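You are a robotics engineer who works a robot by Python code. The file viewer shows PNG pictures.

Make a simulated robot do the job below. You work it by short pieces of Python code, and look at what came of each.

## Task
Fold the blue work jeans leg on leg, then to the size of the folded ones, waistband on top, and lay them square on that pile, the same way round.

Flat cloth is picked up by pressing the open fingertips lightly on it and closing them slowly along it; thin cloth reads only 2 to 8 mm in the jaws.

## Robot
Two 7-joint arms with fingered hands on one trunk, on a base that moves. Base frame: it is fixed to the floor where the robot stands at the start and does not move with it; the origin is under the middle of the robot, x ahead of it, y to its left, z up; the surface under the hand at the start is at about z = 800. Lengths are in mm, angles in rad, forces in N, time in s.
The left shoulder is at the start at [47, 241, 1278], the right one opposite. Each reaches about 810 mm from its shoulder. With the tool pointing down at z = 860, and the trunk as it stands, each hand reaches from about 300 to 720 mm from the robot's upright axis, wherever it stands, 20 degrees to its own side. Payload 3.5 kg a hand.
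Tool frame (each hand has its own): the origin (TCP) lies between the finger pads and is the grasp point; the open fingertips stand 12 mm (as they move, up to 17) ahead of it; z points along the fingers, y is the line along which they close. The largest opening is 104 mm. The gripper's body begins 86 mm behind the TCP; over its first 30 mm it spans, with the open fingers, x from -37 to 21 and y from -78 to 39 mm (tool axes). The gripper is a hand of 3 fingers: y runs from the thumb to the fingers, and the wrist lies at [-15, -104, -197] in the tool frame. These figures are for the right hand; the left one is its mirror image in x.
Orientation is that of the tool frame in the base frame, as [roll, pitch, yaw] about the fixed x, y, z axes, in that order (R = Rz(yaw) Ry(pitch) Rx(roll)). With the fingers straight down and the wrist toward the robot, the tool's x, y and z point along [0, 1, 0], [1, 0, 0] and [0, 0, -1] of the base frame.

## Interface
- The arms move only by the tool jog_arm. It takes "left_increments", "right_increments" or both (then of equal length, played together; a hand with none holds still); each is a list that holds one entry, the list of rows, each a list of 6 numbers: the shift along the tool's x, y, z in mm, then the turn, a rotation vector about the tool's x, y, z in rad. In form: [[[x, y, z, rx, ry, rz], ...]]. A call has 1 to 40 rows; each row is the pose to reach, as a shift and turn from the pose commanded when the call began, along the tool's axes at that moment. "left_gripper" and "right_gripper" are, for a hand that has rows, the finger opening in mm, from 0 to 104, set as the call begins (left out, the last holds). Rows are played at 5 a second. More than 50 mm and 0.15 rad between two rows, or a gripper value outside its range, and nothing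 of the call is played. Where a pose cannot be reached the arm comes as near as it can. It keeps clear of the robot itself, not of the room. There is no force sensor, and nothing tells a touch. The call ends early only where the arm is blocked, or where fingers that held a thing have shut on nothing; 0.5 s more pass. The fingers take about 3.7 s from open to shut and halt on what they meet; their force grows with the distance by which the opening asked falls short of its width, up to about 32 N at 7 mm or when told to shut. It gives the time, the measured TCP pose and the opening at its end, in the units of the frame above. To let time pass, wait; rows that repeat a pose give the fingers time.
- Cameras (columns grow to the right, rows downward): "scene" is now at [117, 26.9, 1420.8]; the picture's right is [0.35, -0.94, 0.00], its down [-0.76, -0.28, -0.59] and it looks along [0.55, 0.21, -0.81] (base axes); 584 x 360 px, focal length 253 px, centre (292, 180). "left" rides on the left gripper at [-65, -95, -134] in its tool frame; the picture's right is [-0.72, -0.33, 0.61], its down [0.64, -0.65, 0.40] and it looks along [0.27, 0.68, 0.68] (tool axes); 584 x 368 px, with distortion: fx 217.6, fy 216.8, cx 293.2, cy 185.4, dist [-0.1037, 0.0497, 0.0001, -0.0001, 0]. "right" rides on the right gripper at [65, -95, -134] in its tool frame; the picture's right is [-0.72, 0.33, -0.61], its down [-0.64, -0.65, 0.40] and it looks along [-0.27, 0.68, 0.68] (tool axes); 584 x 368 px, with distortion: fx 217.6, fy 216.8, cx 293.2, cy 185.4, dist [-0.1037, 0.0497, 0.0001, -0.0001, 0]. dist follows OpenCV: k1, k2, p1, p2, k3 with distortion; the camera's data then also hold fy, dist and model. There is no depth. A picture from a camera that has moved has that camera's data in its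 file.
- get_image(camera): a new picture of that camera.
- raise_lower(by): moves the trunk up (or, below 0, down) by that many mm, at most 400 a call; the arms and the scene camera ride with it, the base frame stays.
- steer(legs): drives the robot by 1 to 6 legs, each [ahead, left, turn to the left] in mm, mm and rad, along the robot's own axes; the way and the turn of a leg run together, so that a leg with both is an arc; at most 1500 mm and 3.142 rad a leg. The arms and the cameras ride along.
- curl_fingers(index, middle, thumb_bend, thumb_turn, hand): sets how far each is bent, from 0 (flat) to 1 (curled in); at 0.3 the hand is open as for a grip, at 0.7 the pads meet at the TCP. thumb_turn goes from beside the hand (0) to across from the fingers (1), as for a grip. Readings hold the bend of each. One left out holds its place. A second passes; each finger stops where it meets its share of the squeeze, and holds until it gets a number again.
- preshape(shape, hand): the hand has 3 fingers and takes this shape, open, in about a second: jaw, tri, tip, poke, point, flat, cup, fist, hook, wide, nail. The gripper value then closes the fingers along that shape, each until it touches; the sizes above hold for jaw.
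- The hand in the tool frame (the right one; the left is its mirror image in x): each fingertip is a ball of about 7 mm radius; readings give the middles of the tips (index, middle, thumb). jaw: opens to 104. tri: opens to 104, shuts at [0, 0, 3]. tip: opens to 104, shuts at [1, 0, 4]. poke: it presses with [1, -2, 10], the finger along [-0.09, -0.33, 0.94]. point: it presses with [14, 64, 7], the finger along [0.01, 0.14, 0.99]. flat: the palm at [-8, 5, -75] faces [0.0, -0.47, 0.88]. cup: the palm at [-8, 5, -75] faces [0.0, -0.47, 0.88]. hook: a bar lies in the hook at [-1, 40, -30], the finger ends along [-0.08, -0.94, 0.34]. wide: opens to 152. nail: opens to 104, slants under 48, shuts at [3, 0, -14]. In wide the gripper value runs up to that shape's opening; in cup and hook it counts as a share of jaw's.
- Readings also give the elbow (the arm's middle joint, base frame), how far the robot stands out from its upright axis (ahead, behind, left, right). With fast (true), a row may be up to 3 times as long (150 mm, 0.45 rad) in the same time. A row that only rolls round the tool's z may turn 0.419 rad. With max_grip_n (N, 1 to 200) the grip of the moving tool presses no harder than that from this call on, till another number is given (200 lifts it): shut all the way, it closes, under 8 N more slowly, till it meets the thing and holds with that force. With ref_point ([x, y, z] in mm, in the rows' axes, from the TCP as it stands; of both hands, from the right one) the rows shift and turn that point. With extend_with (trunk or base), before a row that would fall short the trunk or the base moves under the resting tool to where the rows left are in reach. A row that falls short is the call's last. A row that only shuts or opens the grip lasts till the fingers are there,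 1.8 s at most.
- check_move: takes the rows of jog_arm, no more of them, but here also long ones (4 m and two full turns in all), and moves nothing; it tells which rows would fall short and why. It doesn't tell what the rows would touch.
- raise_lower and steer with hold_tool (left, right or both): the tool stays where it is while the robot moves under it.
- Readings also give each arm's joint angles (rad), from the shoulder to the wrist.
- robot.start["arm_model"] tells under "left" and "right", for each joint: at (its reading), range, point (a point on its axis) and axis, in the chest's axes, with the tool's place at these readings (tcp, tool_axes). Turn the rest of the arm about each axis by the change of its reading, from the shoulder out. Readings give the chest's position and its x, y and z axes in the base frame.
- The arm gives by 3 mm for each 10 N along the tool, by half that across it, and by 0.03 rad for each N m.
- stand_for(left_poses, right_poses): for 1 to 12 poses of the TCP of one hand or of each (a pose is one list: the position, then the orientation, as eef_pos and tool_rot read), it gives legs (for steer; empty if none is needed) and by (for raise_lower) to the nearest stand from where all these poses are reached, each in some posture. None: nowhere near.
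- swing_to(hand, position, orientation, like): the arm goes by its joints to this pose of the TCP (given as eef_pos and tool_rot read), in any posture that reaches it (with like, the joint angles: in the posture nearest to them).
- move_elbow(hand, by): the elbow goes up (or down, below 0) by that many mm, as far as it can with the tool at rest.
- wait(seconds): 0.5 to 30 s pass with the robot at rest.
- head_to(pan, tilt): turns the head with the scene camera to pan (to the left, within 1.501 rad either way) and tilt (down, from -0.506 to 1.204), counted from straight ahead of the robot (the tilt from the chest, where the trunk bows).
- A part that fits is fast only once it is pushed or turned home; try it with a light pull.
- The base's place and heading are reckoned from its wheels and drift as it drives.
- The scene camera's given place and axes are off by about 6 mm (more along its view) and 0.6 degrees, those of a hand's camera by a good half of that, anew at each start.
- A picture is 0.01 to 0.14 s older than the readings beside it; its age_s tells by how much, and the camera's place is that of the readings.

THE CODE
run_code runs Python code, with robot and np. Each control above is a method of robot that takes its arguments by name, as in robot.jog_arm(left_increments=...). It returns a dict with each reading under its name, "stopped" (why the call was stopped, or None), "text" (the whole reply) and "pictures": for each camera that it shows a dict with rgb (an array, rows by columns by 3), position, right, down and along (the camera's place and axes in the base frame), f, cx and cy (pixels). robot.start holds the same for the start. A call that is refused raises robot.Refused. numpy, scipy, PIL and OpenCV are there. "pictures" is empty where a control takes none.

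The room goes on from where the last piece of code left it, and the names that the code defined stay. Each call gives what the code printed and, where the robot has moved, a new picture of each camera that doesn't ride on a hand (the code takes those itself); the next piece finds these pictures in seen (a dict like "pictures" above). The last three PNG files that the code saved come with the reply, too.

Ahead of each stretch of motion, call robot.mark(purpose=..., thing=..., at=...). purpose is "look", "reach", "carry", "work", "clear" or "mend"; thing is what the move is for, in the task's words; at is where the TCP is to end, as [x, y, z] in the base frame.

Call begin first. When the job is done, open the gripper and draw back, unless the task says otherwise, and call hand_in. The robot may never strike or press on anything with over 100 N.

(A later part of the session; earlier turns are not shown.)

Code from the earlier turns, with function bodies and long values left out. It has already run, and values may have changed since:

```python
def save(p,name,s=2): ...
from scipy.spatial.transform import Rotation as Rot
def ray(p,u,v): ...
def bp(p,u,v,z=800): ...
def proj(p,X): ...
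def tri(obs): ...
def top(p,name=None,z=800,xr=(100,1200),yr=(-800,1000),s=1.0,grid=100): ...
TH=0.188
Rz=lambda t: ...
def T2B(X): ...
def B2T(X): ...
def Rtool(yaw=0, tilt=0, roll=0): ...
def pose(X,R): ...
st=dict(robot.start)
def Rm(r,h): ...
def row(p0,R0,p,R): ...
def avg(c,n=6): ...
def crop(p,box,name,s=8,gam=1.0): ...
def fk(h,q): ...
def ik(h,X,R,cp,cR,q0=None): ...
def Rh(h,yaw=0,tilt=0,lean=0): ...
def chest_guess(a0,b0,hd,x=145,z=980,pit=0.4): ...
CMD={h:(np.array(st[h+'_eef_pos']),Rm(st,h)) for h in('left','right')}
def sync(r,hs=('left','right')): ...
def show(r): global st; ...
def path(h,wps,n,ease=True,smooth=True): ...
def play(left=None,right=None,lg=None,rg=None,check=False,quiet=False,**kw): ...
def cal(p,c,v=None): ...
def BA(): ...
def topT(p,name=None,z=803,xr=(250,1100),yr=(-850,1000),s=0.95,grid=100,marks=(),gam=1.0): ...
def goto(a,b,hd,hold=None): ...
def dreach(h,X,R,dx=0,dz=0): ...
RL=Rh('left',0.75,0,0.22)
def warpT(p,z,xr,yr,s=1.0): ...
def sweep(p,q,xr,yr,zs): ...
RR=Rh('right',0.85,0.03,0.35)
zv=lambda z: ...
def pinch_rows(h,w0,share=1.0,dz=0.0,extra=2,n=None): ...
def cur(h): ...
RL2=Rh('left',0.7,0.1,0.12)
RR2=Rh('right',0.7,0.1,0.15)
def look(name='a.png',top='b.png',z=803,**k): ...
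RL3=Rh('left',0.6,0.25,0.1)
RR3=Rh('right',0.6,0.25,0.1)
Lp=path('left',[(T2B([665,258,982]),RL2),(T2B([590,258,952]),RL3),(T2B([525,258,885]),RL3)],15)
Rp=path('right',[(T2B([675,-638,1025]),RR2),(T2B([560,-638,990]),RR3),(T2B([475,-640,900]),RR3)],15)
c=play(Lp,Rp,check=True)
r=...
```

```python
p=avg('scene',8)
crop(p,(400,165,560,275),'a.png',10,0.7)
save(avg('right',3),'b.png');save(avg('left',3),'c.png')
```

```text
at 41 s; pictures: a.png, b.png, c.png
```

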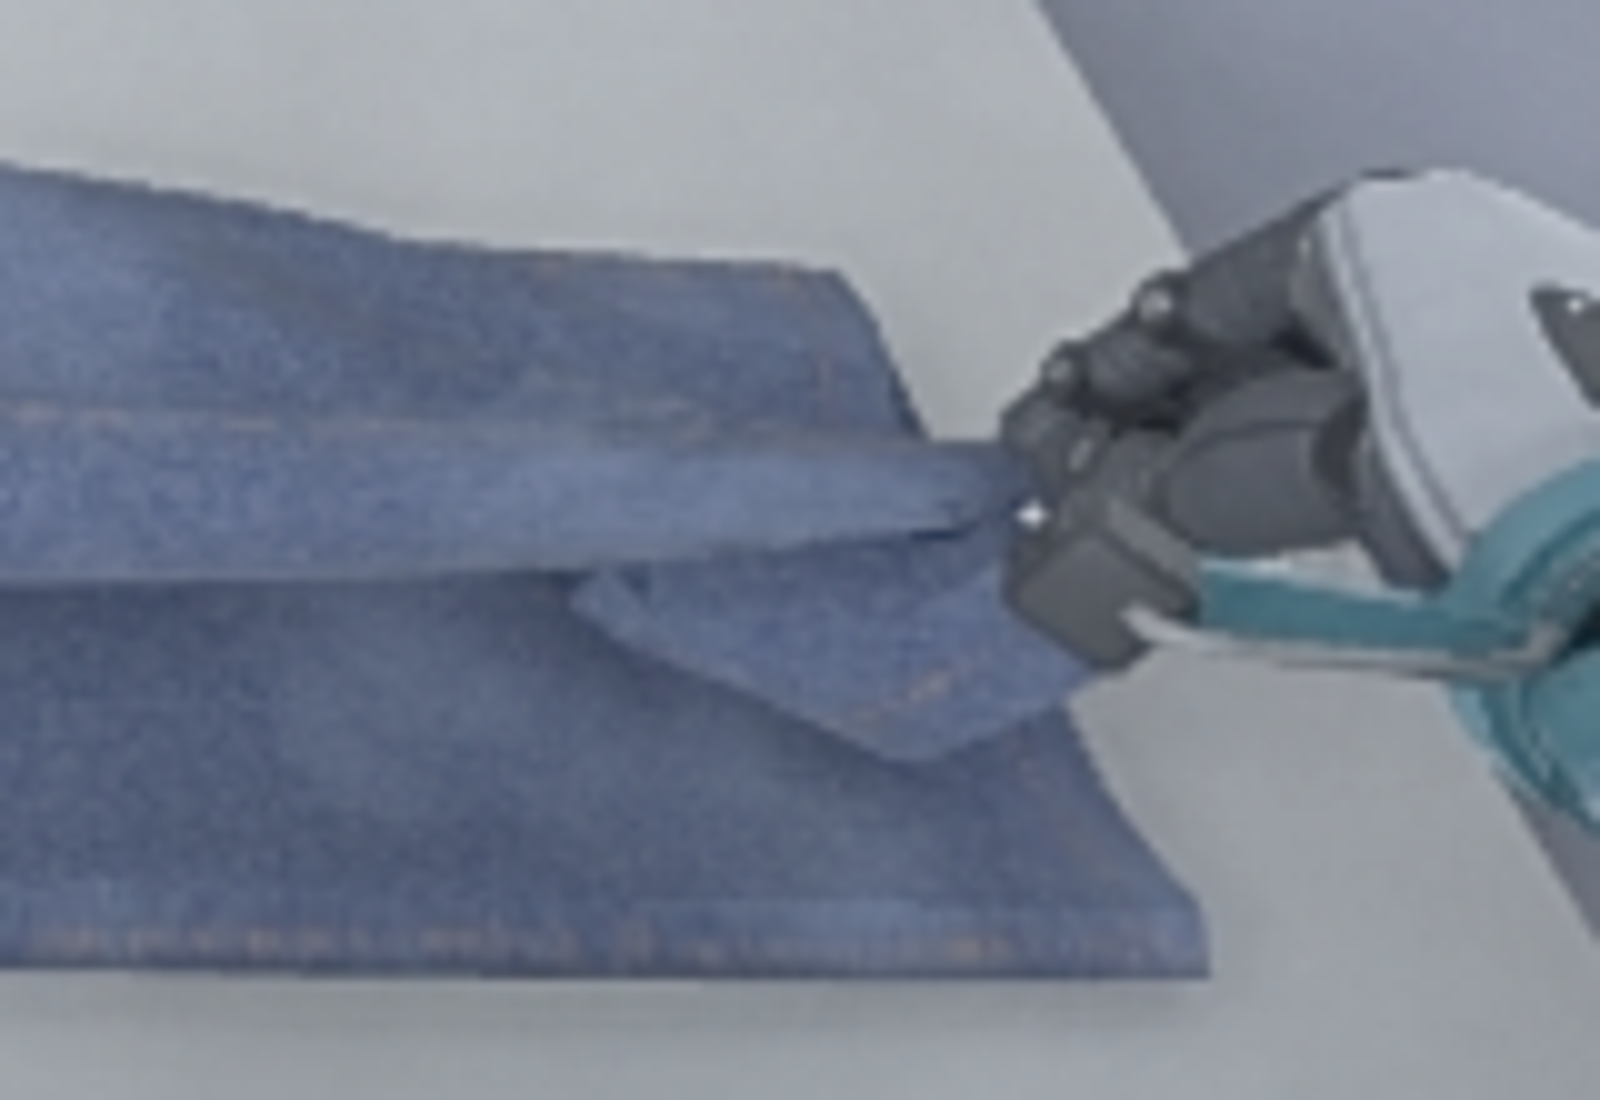

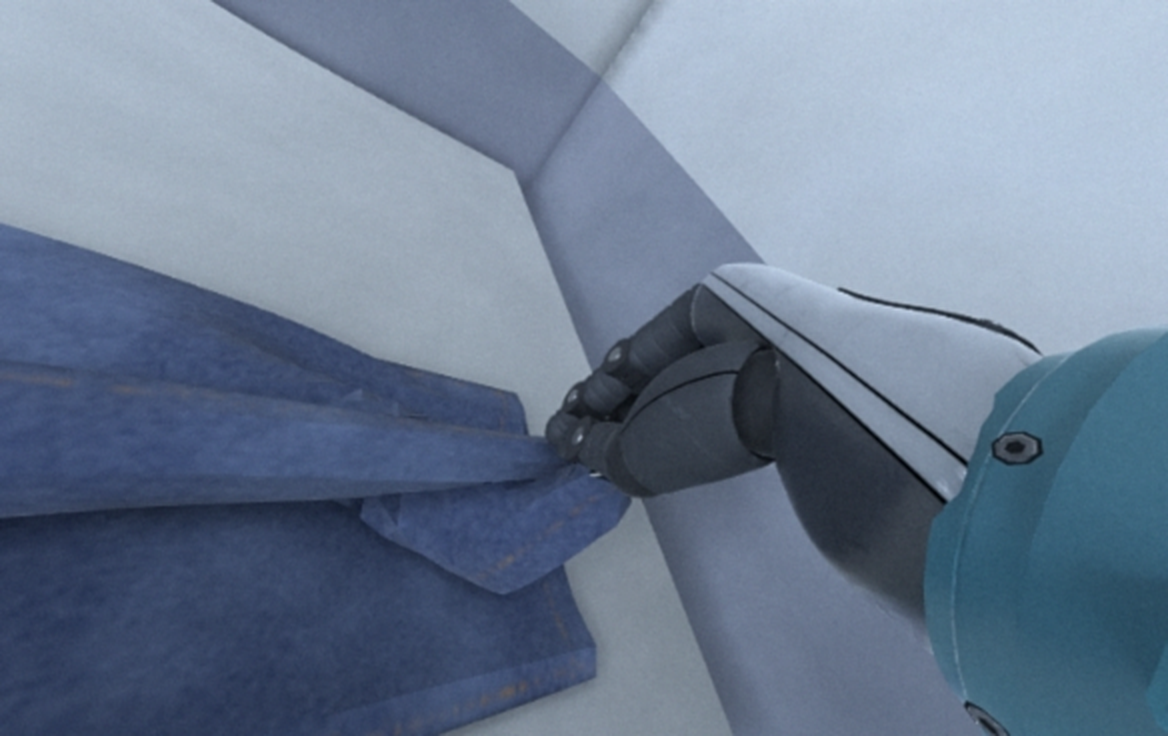

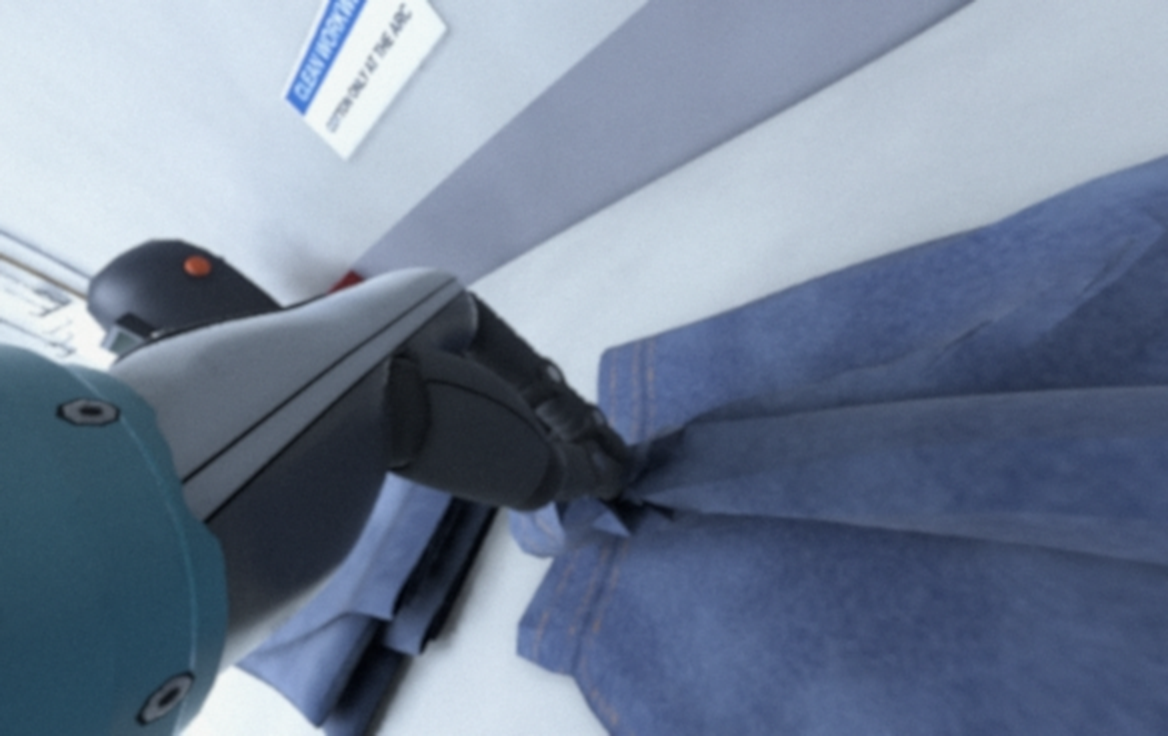

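```python
def Rb(phi): return Rz(TH)@Rot.from_euler('y',-phi).as_matrix()@Rz(-TH)
RLg,RRg=RL,RR
play([(T2B([580,258,935]),Rb(.6)@RLg),(T2B([530,258,885]),Rb(.7)@RLg),(T2B([480,258,840]),Rb(.75)@RLg)],[(T2B([635,-638,1005]),Rb(.65)@RRg),(T2B([520,-638,900]),Rb(.65)@RRg),(T2B([415,-638,840]),Rb(.65)@RRg)],check=True)
cp=np.array(st['chest position']);cR=np.array(st['chest axes']).T
for h,X,R in(('left',[480,258,840],Rb(.75)@RLg),('right',[415,-638,840],Rb(.65)@RRg),('right',[635,-638,1005],Rb(.65)@RRg)):
    q,e,el=ik(h,T2B(X),R,cp,cR,st[h+'_joint angles']);print(q,e,B2T(el))
```

```text
every row is in reach
left fingertips at the last pose, as now bent (base frame): [[428.0, 337.0, 841.0], [422.0, 350.0, 831.0], [422.0, 335.0, 832.0]]
right fingertips at the last pose, as now bent (base frame): [[536.0, -547.0, 845.0], [532.0, -559.0, 832.0], [529.0, -550.0, 842.0]]
[-0.4   0.34  0.31  1.82 -0.19 -0.04  1.32] 0.008789409141216141 [  8.95 144.83 970.  ]
[-0.73  0.16  0.5   1.95  0.11  0.12  1.16] 0.0067648792272483865 [ -35.35 -510.3  1011.47]
[-0.1   0.63  0.32  2.04  0.05 -0.69  1.42] 0.0027460501328091923 [ 152.2  -620.58  988.73]
at 41 s; pictures: scene
```

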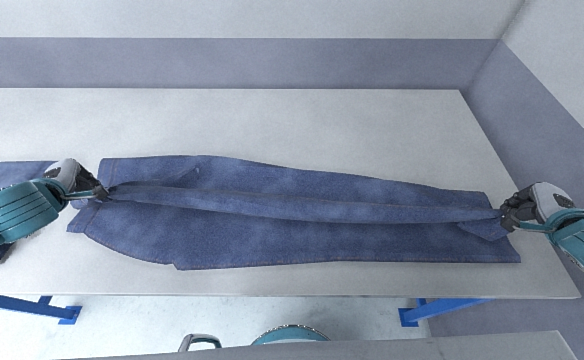

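```python
robot.mark(purpose='mend',thing='hem of the blue work jeans',at=[float(v) for v in T2B([635,-640,1005])])
Lp=path('left',[(T2B([585,258,940]),Rb(.65)@RLg)],11);Rp=path('right',[(T2B([540,-638,975]),Rb(.4)@RRg),(T2B([640,-640,1010]),Rb(.75)@RRg)],11)
c=play(Lp,Rp,check=True)
if 'every row' in c['text']:
    r=play(Lp,Rp)
    print(r['left_fingertips'],r['right_fingertips'])
    p=look();save(avg('right',3),'c.png')
```

```text
every row is in reach
left fingertips at the last pose, as now bent (base frame): [[531.0, 357.0, 941.0], [524.0, 370.0, 931.0], [525.0, 355.0, 933.0]]
right fingertips at the last pose, as now bent (base frame): [[757.0, -507.0, 1015.0], [754.0, -519.0, 1002.0], [750.0, -511.0, 1012.0]]
t 43.7 stopped None
  left T [584.2 256.4 939.4] d_cmd [-0.8 -1.6 -0.6] rot err 0.005 w 0.0 elbowT [ 127.  321. 1104.] q [0.012, 1.187, -0.363, 1.96, -0.389, -0.714, 2.265]
  right T [ 640.4 -639.1 1009.9] d_cmd [ 0.4  0.9 -0.1] rot err 0.003 w 0.0 elbowT [ 151. -607.  978.] q [-0.091, 0.569, 0.325, 2.005, -0.033, -0.562, 1.457]
  baseT [  86.9  -195.48] hd 0.064 trunk [-324.0, 430.0] chestT [ 126.51 -197.02 1230.1 ] pitch 0.109 out [540.0, 240.0, 590.0, 530.0]
[[-6.0, -1.0, 2.5], [11.9, 1.8, 4.6], [3.3, -7.5, 4.7]] [[6.6, 6.8, 5.1], [-10.5, 6.4, 5.0], [0.6, 3.9, -0.1]]
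at 45 s; pictures: scene, a.png, b.png, c.png
```

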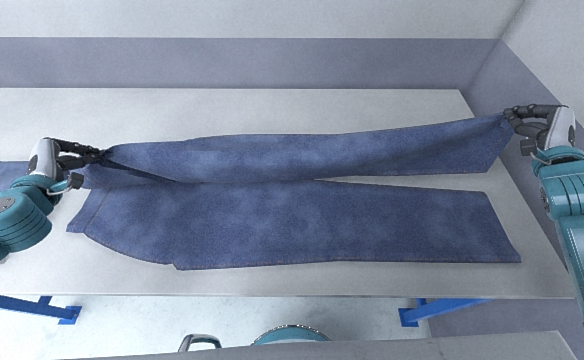

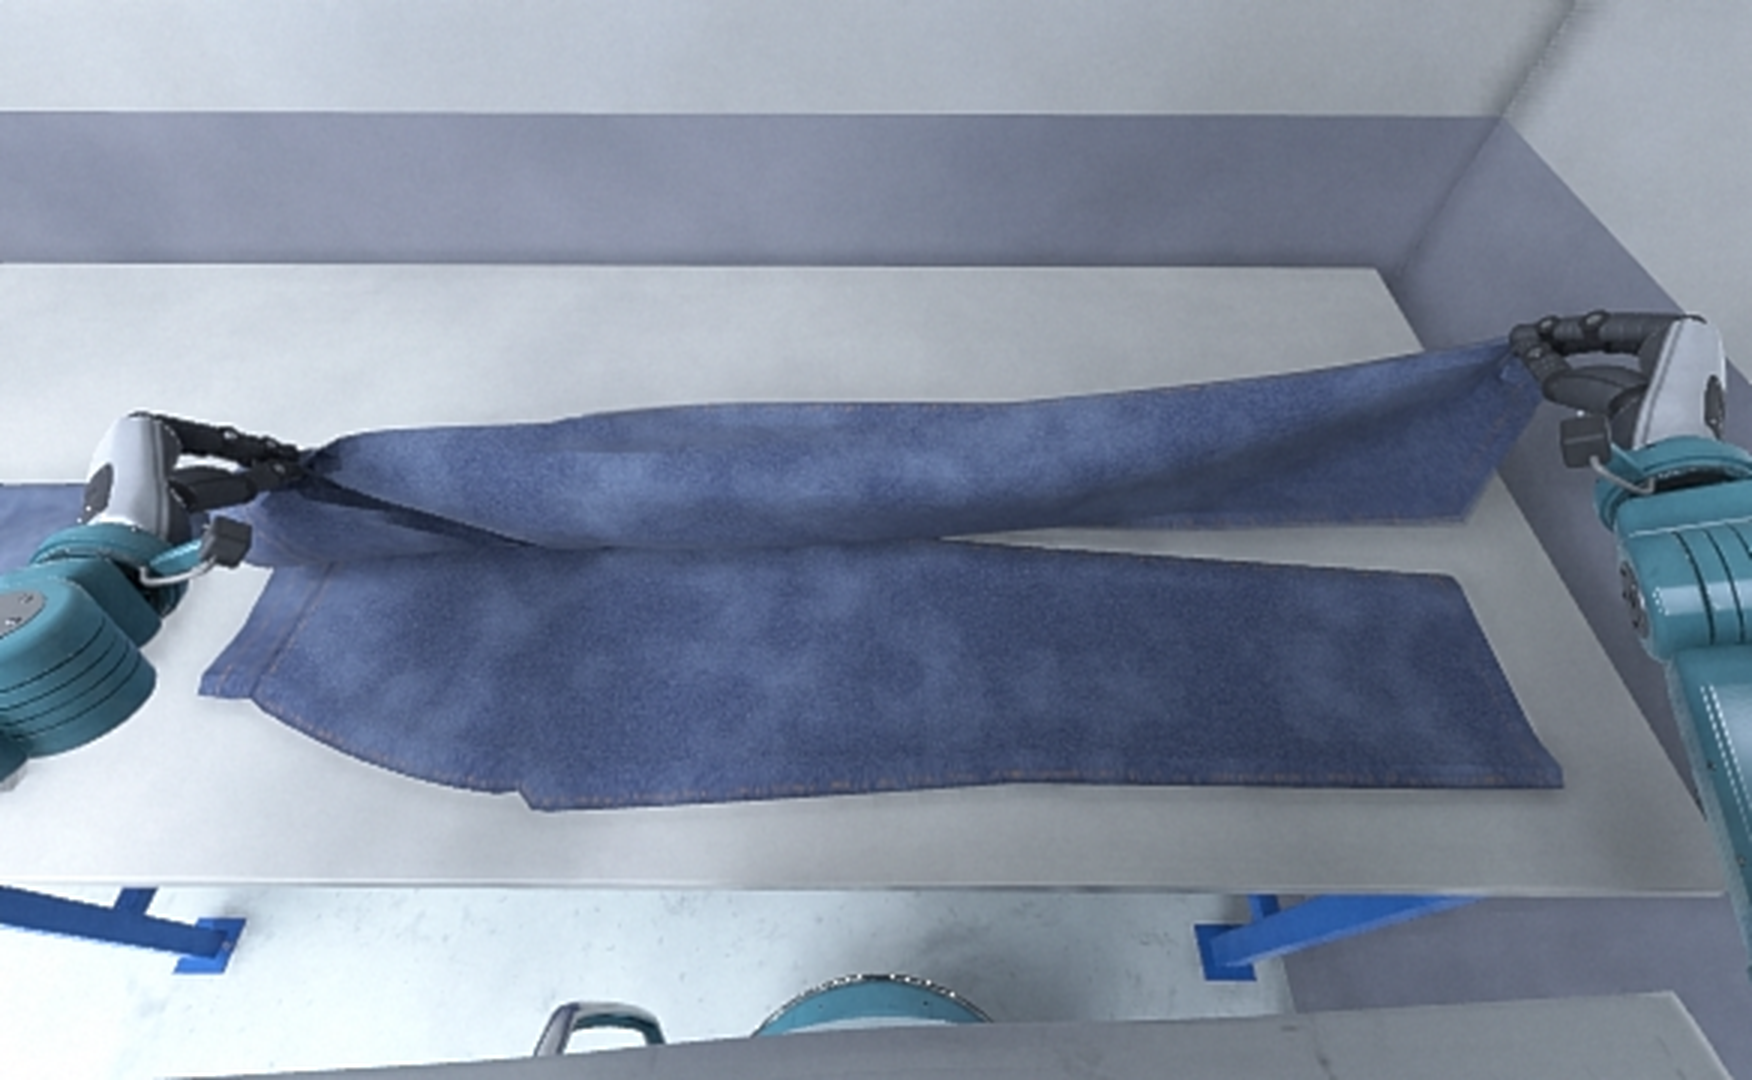

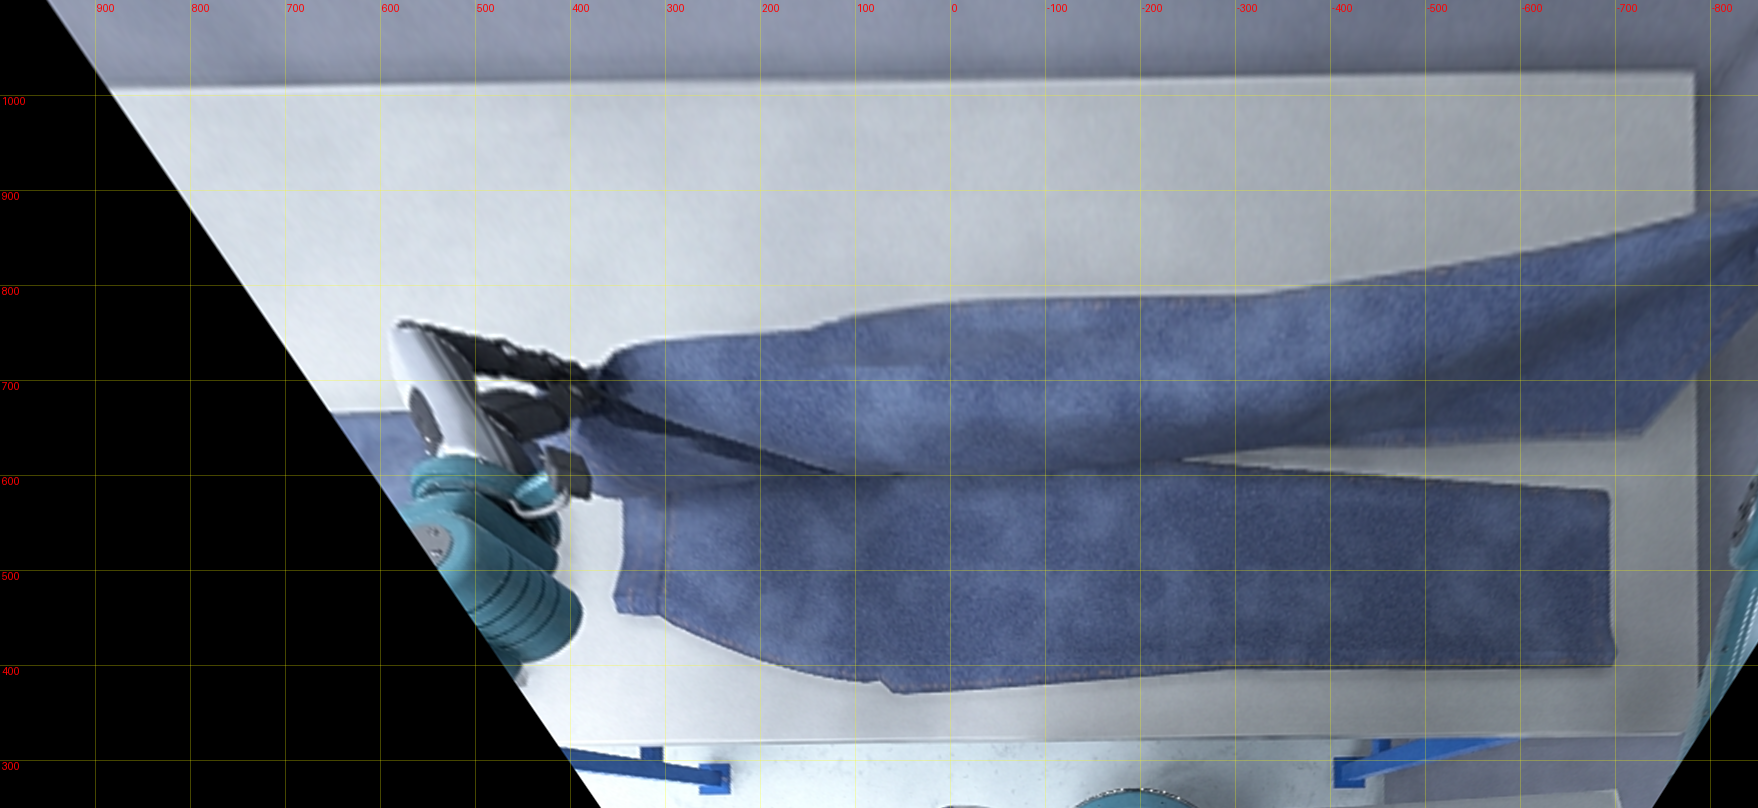

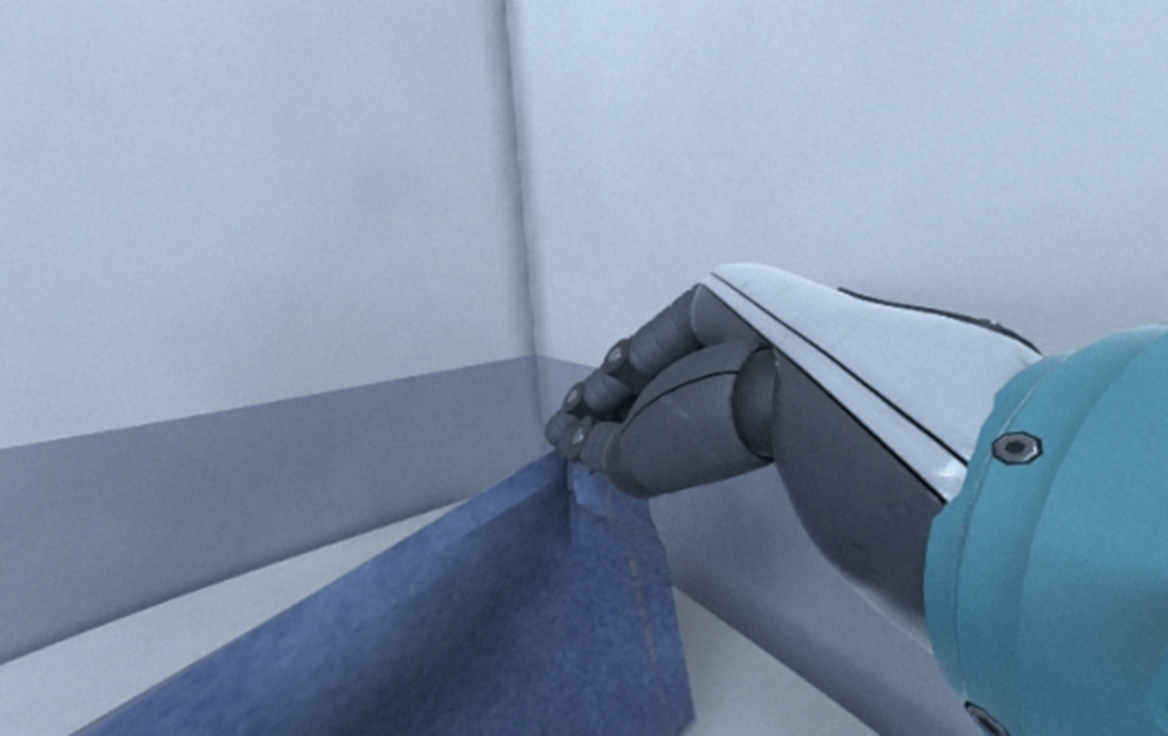

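```python
ps=cal(avg('scene',2),'scene');pr=cal(avg('right',2),'right')
X,e=tri([(ps,1467/3,520/3),(pr,695/2,718/2)]);print(B2T(X),e)
X,e=tri([(ps,1541/3,400/3),(pr,668/2,560/2)]);print(B2T(X),e)
```

```text
[ 626.77 -701.65  831.94] [array([-1.1, -1.1]), array([3.2, 1.4])]
[ 596.46 -641.02  992.37] [array([0.4, 3.6]), array([-7.6, -9. ])]
at 47 s; pictures: none, as the robot has not moved
```

```python
robot.mark(purpose='work',thing='far leg of the blue work jeans',at=[float(v) for v in T2B([425,-640,850])])
RLf=Rb(.75)@RLg;RRf=Rb(.7)@RRg
Lp=path('left',[(T2B([570,257,928]),Rb(.7)@RLg),(T2B([530,257,897]),RLf),(T2B([488,257,852]),RLf)],18)
Rp=path('right',[(T2B([628,-641,972]),Rb(.75)@RRg),(T2B([560,-641,958]),Rb(.75)@RRg),(T2B([490,-641,918]),RRf),(T2B([430,-641,856]),RRf)],18)
c=play(Lp,Rp,check=True)
if 'every row' in c['text']:
    r=play(Lp,Rp)
    print(r['left_fingertips'],r['right_fingertips'])
    p=look();save(avg('right',3),'c.png')
```

```text
every row is in reach
left fingertips at the last pose, as now bent (base frame): [[436.0, 338.0, 853.0], [430.0, 352.0, 843.0], [430.0, 338.0, 844.0]]
right fingertips at the last pose, as now bent (base frame): [[551.0, -547.0, 861.0], [547.0, -559.0, 848.0], [545.0, -551.0, 859.0]]
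t 51.4 stopped None
  left T [488.  256.  851.7] d_cmd [ 0.  -1.  -0.3] rot err 0.006 w 0.0 elbowT [  35.  270. 1050.] q [-0.459, 0.887, -0.108, 1.864, -1.194, -0.578, 2.761]
  right T [ 429.7 -641.   855.4] d_cmd [-0.3  0.  -0.6] rot err 0.003 w 0.0 elbowT [ -27. -508. 1003.] q [-0.684, 0.148, 0.522, 1.957, -0.103, 0.12, 1.375]
  baseT [  86.9  -195.48] hd 0.064 trunk [-324.0, 430.0] chestT [ 126.49 -197.11 1230.4 ] pitch 0.109 out [440.0, 240.0, 550.0, 520.0]
[[-6.0, 0.5, 2.8], [11.3, 3.2, 4.7], [3.3, -7.5, 4.7]] [[9.4, 7.5, 5.2], [-11.6, 6.4, 5.9], [0.8, 2.9, -0.1]]
at 51 s; pictures: scene, a.png, b.png, c.png
```

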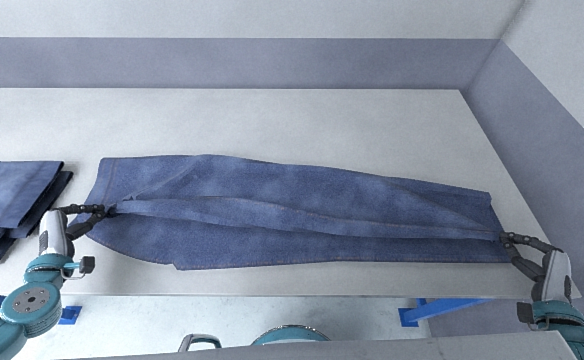

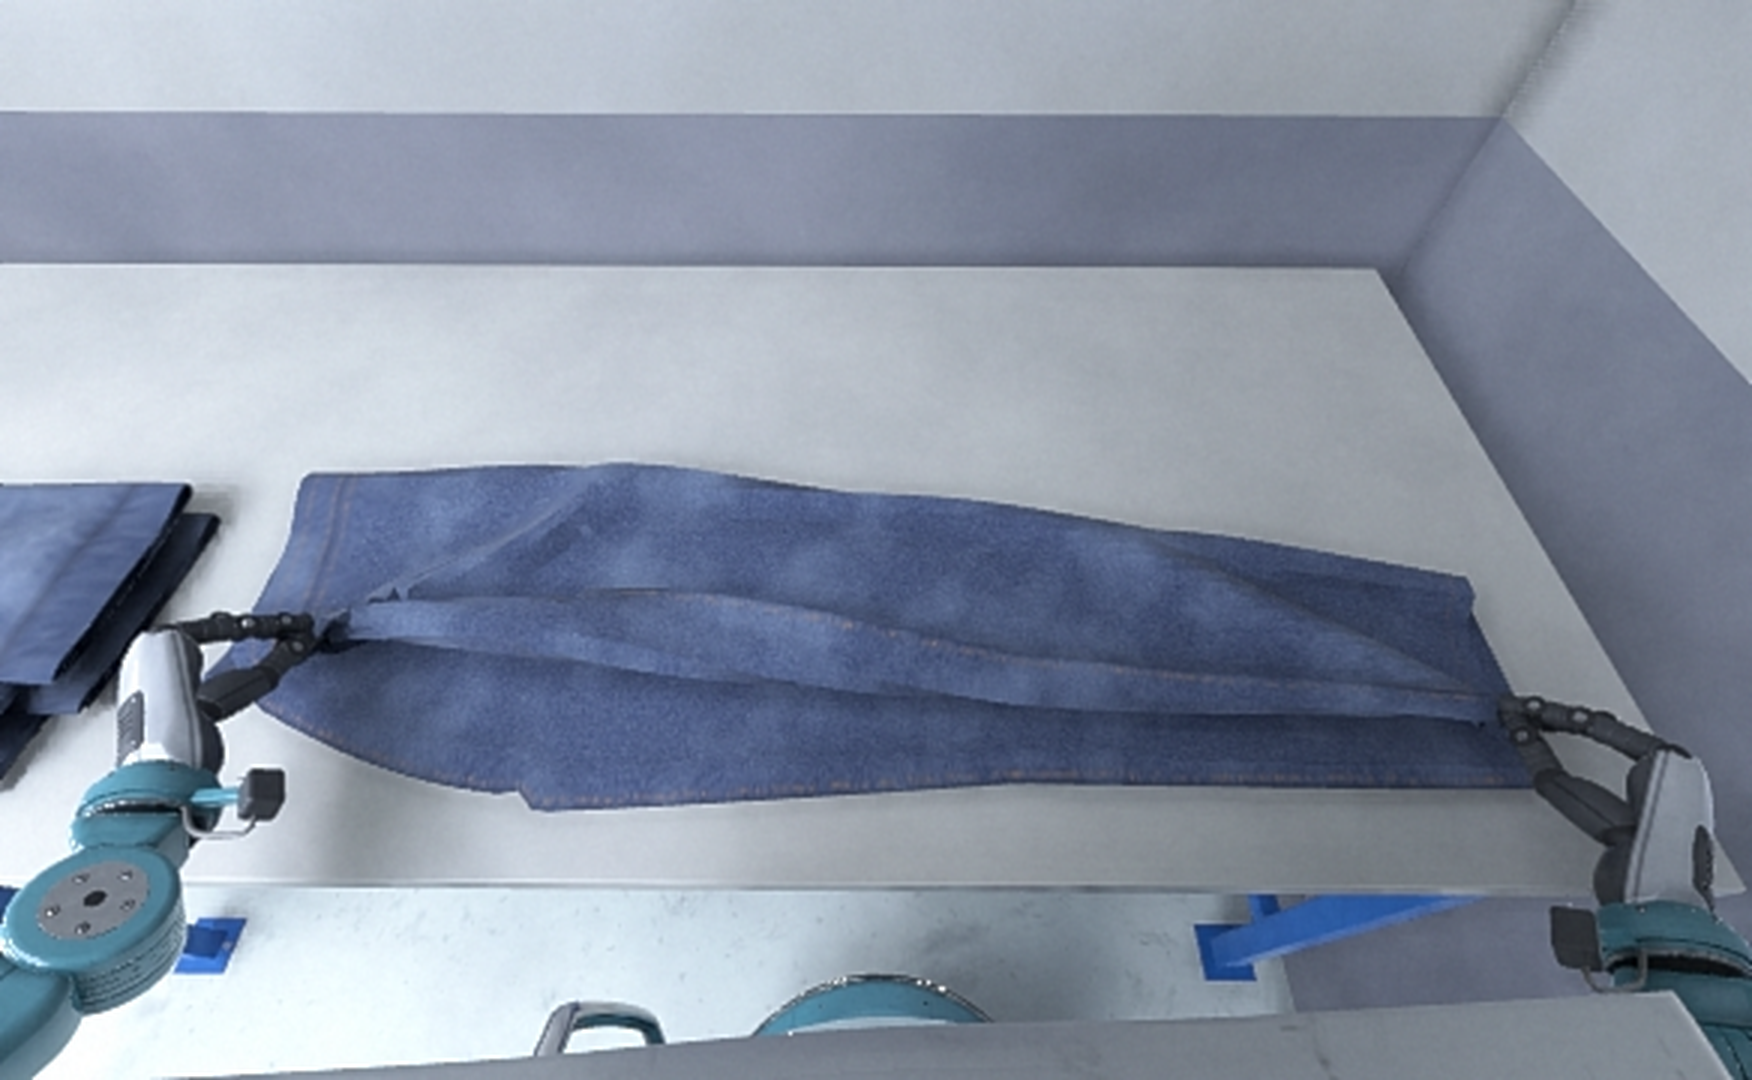

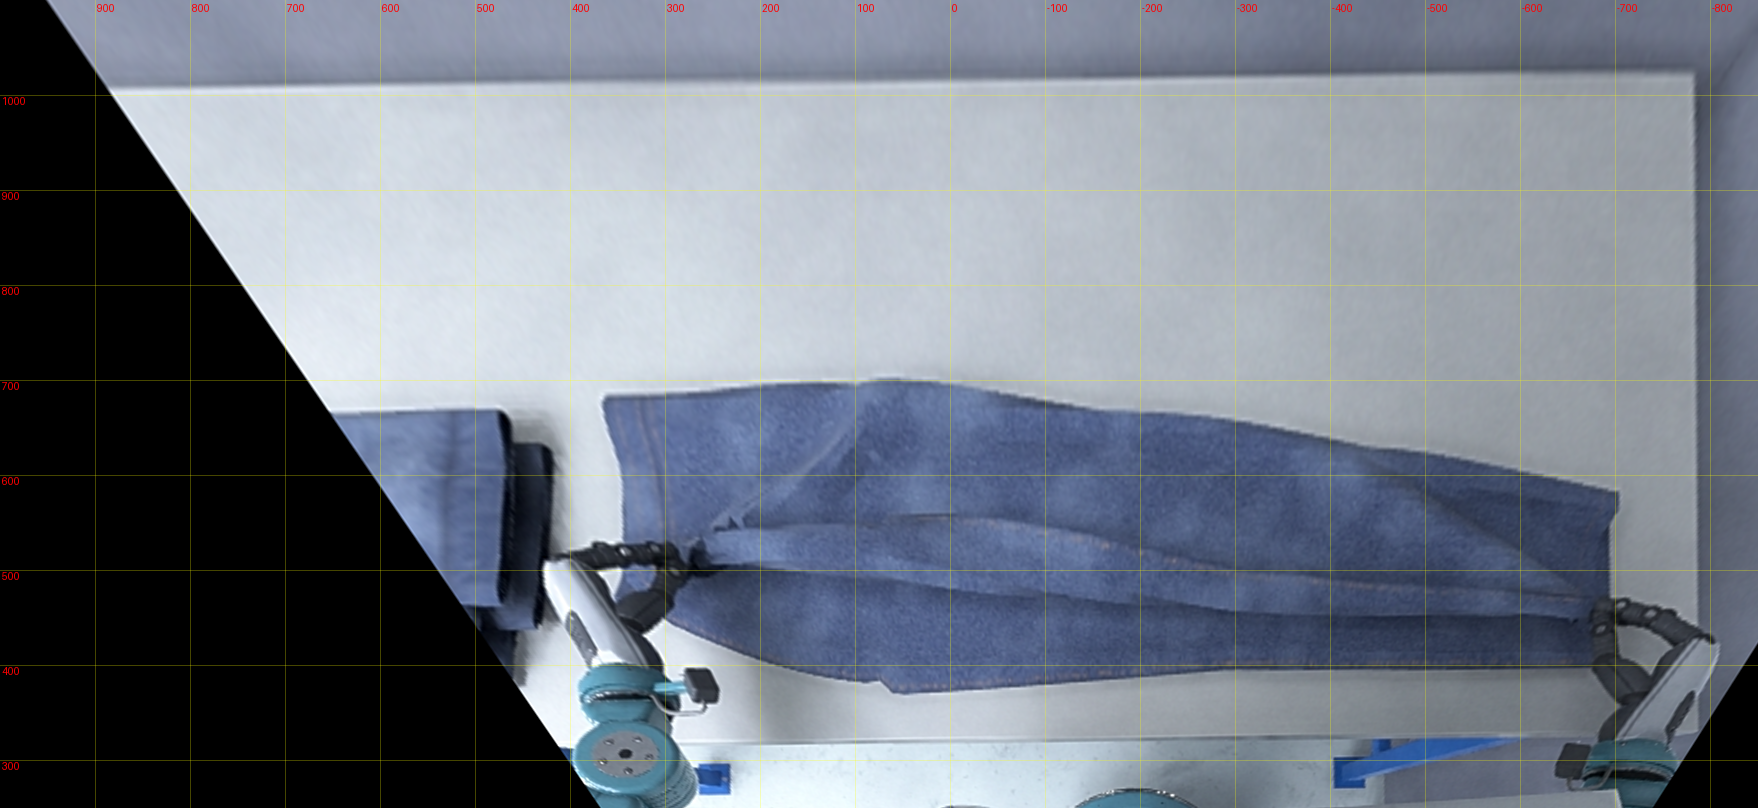

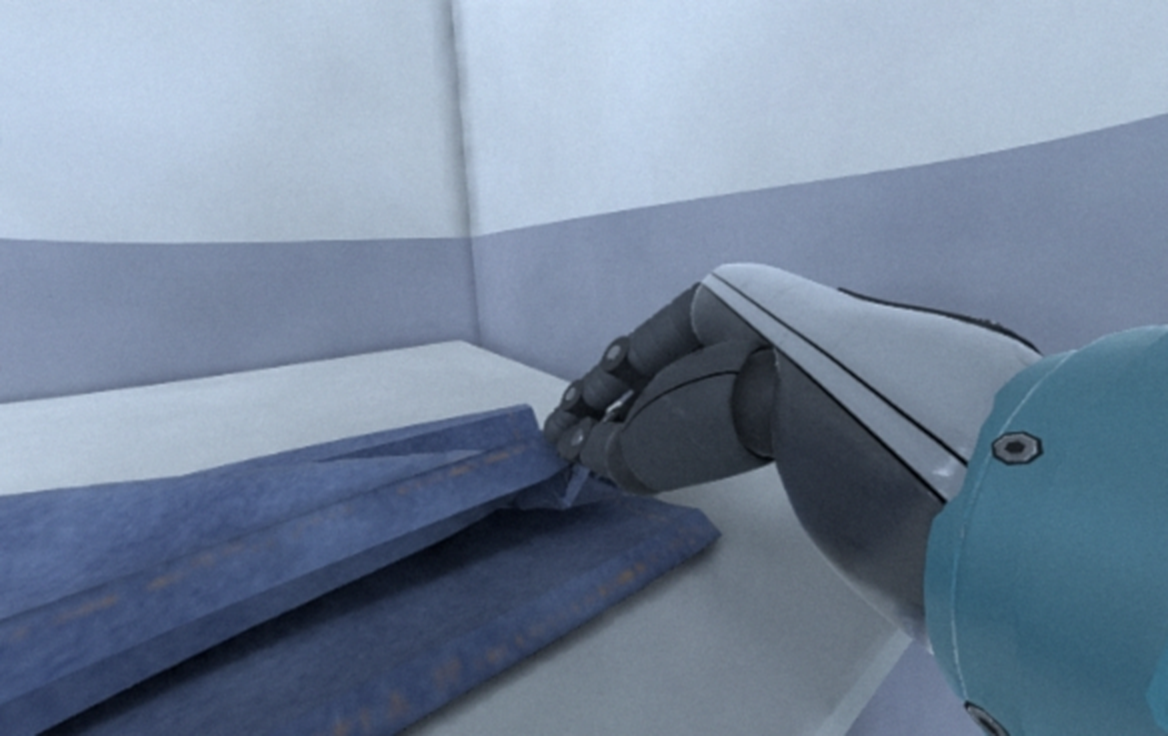

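```python
Lp=path('left',[(T2B([478,258,840]),RLf)],3);Rp=path('right',[(T2B([412,-645,842]),RRf)],3)
r=play(Lp,Rp,quiet=True)
robot.mark(purpose='clear',thing='blue work jeans',at=[float(v) for v in T2B([420,-660,930])])
Lp=[CMD['left']]*4+path('left',[(T2B([462,268,850]),RLf),(T2B([455,275,935]),Rb(.35)@RLg)],8)
Rp=[CMD['right']]*4+path('right',[(T2B([396,-655,850]),RRf),(T2B([400,-665,935]),Rb(.3)@RRg)],8)
c=play(Lp,Rp,check=True)
if 'every row' in c['text']:
    r=play(Lp,Rp,lg=50,rg=50)
    p=look();save(avg('right',3),'c.png')
```

```text
every row is in reach
left fingertips at the last pose, as now bent (base frame): [[401.0, 350.0, 935.0], [392.0, 363.0, 926.0], [391.0, 349.0, 928.0]]
right fingertips at the last pose, as now bent (base frame): [[529.0, -579.0, 936.0], [520.0, -588.0, 926.0], [520.0, -580.0, 936.0]]
t 56.5 stopped None
  left T [454.4 273.7 935. ] d_cmd [-0.6 -1.3  0. ] rot err 0.006 w 49.9 elbowT [  37.  329. 1182.] q [-1.162, 1.227, 0.71, 2.283, -0.002, -0.723, 2.004]
  right T [ 400.1 -665.   935.5] d_cmd [0.1 0.  0.5] rot err 0.003 w 49.9 elbowT [ -51. -628. 1133.] q [-1.147, 0.56, 0.785, 2.4, 0.195, -0.515, 1.555]
  baseT [  86.9  -195.48] hd 0.064 trunk [-324.0, 430.0] chestT [ 126.49 -197.11 1229.8 ] pitch 0.109 out [440.0, 240.0, 600.0, 560.0]
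at 56 s; pictures: scene, a.png, b.png, c.png
```

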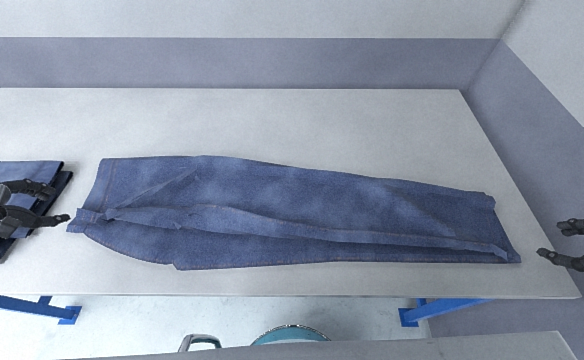

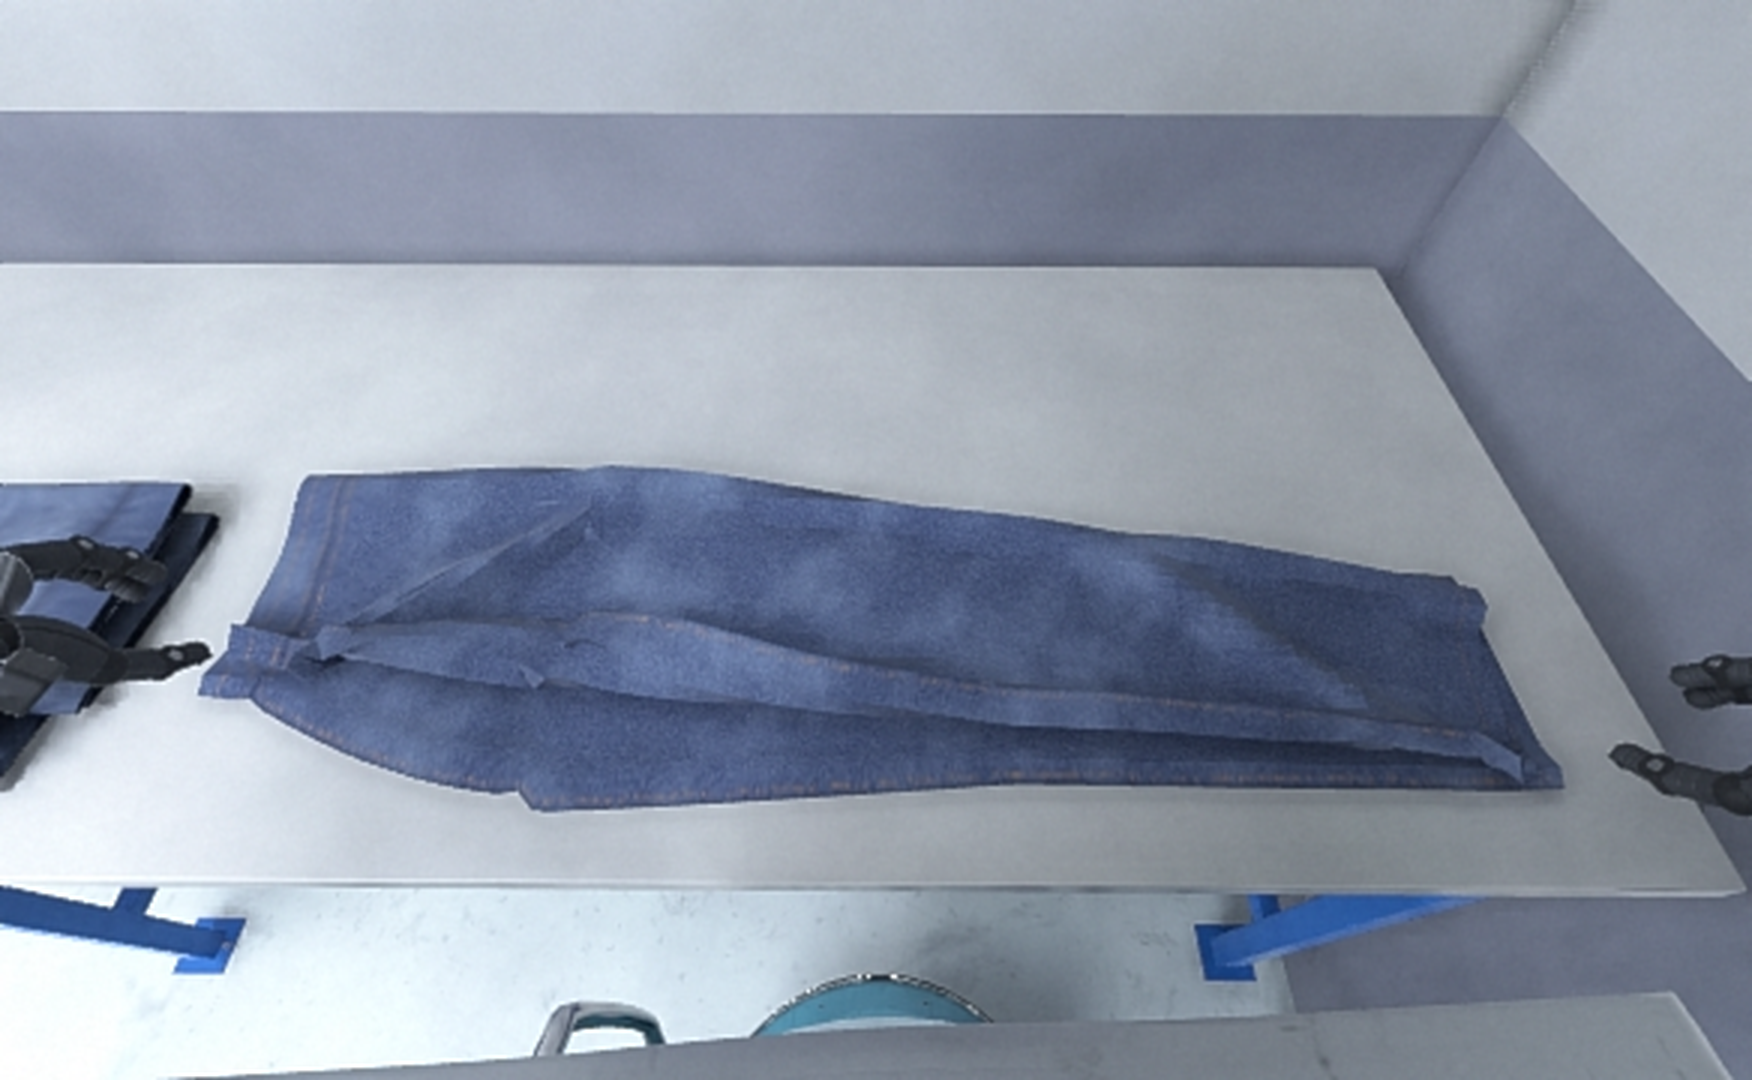

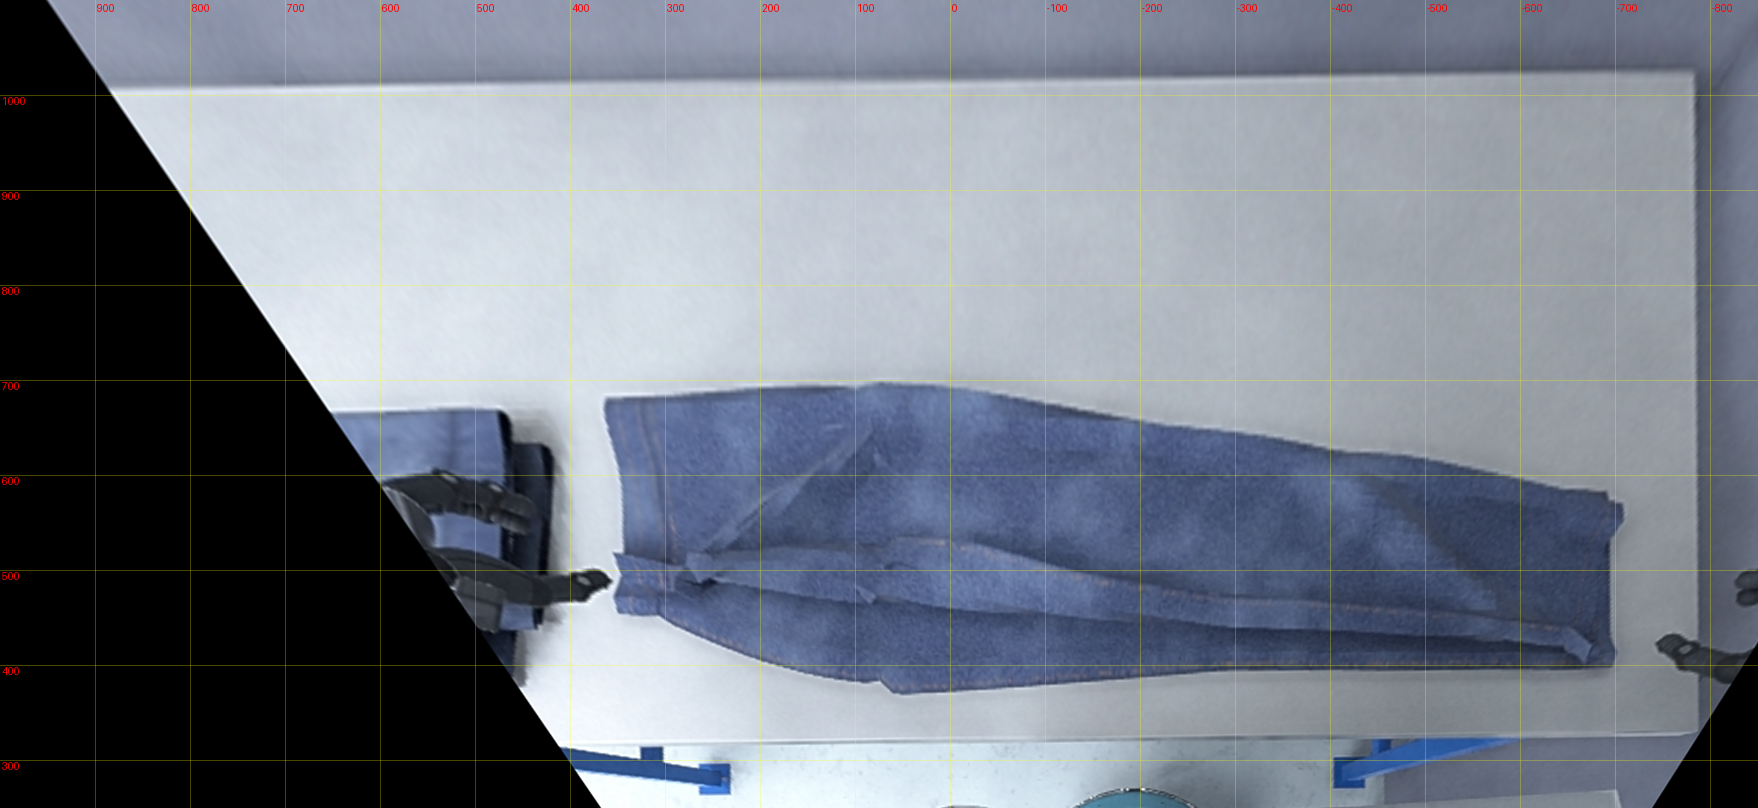

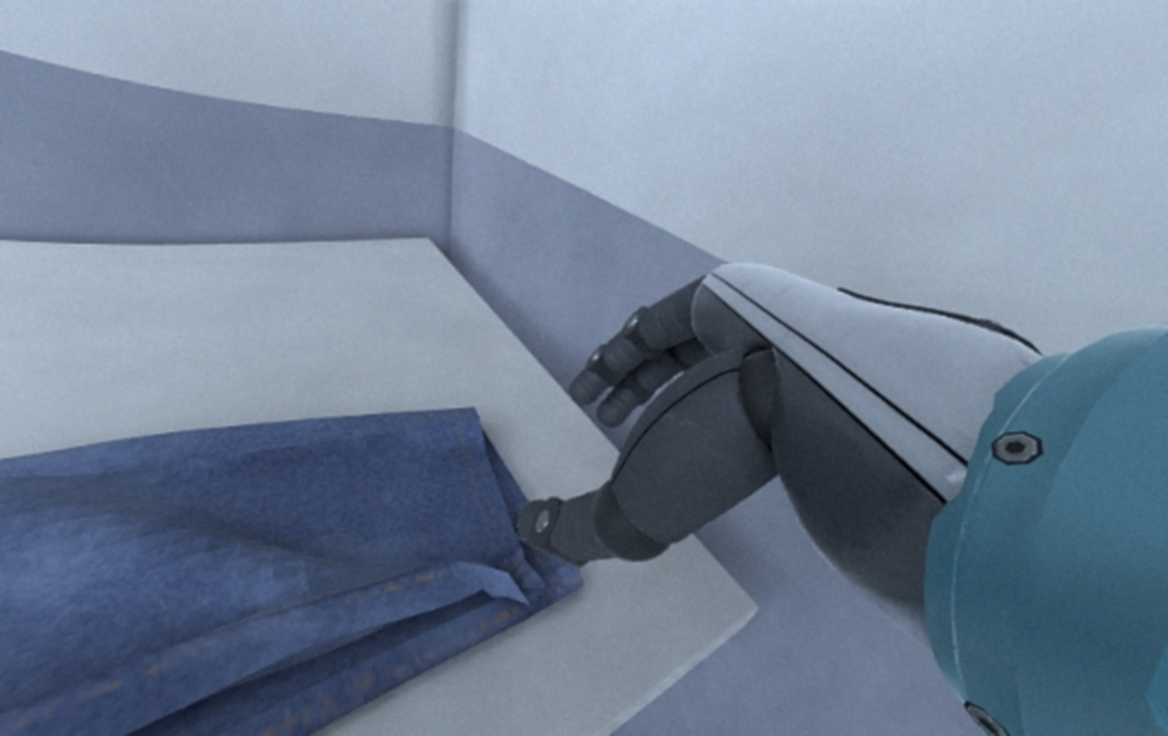

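```python
ps=cal(avg('scene',8),'scene');pl=cal(avg('left',4),'left');pr=cal(avg('right',4),'right')
crop(ps,(55,145,315,280),'a.png',7,0.7);crop(ps,(280,145,540,280),'b.png',7,0.7);save(pl,'c.png',3)
```

```text
at 56 s; pictures: a.png, b.png, c.png
```

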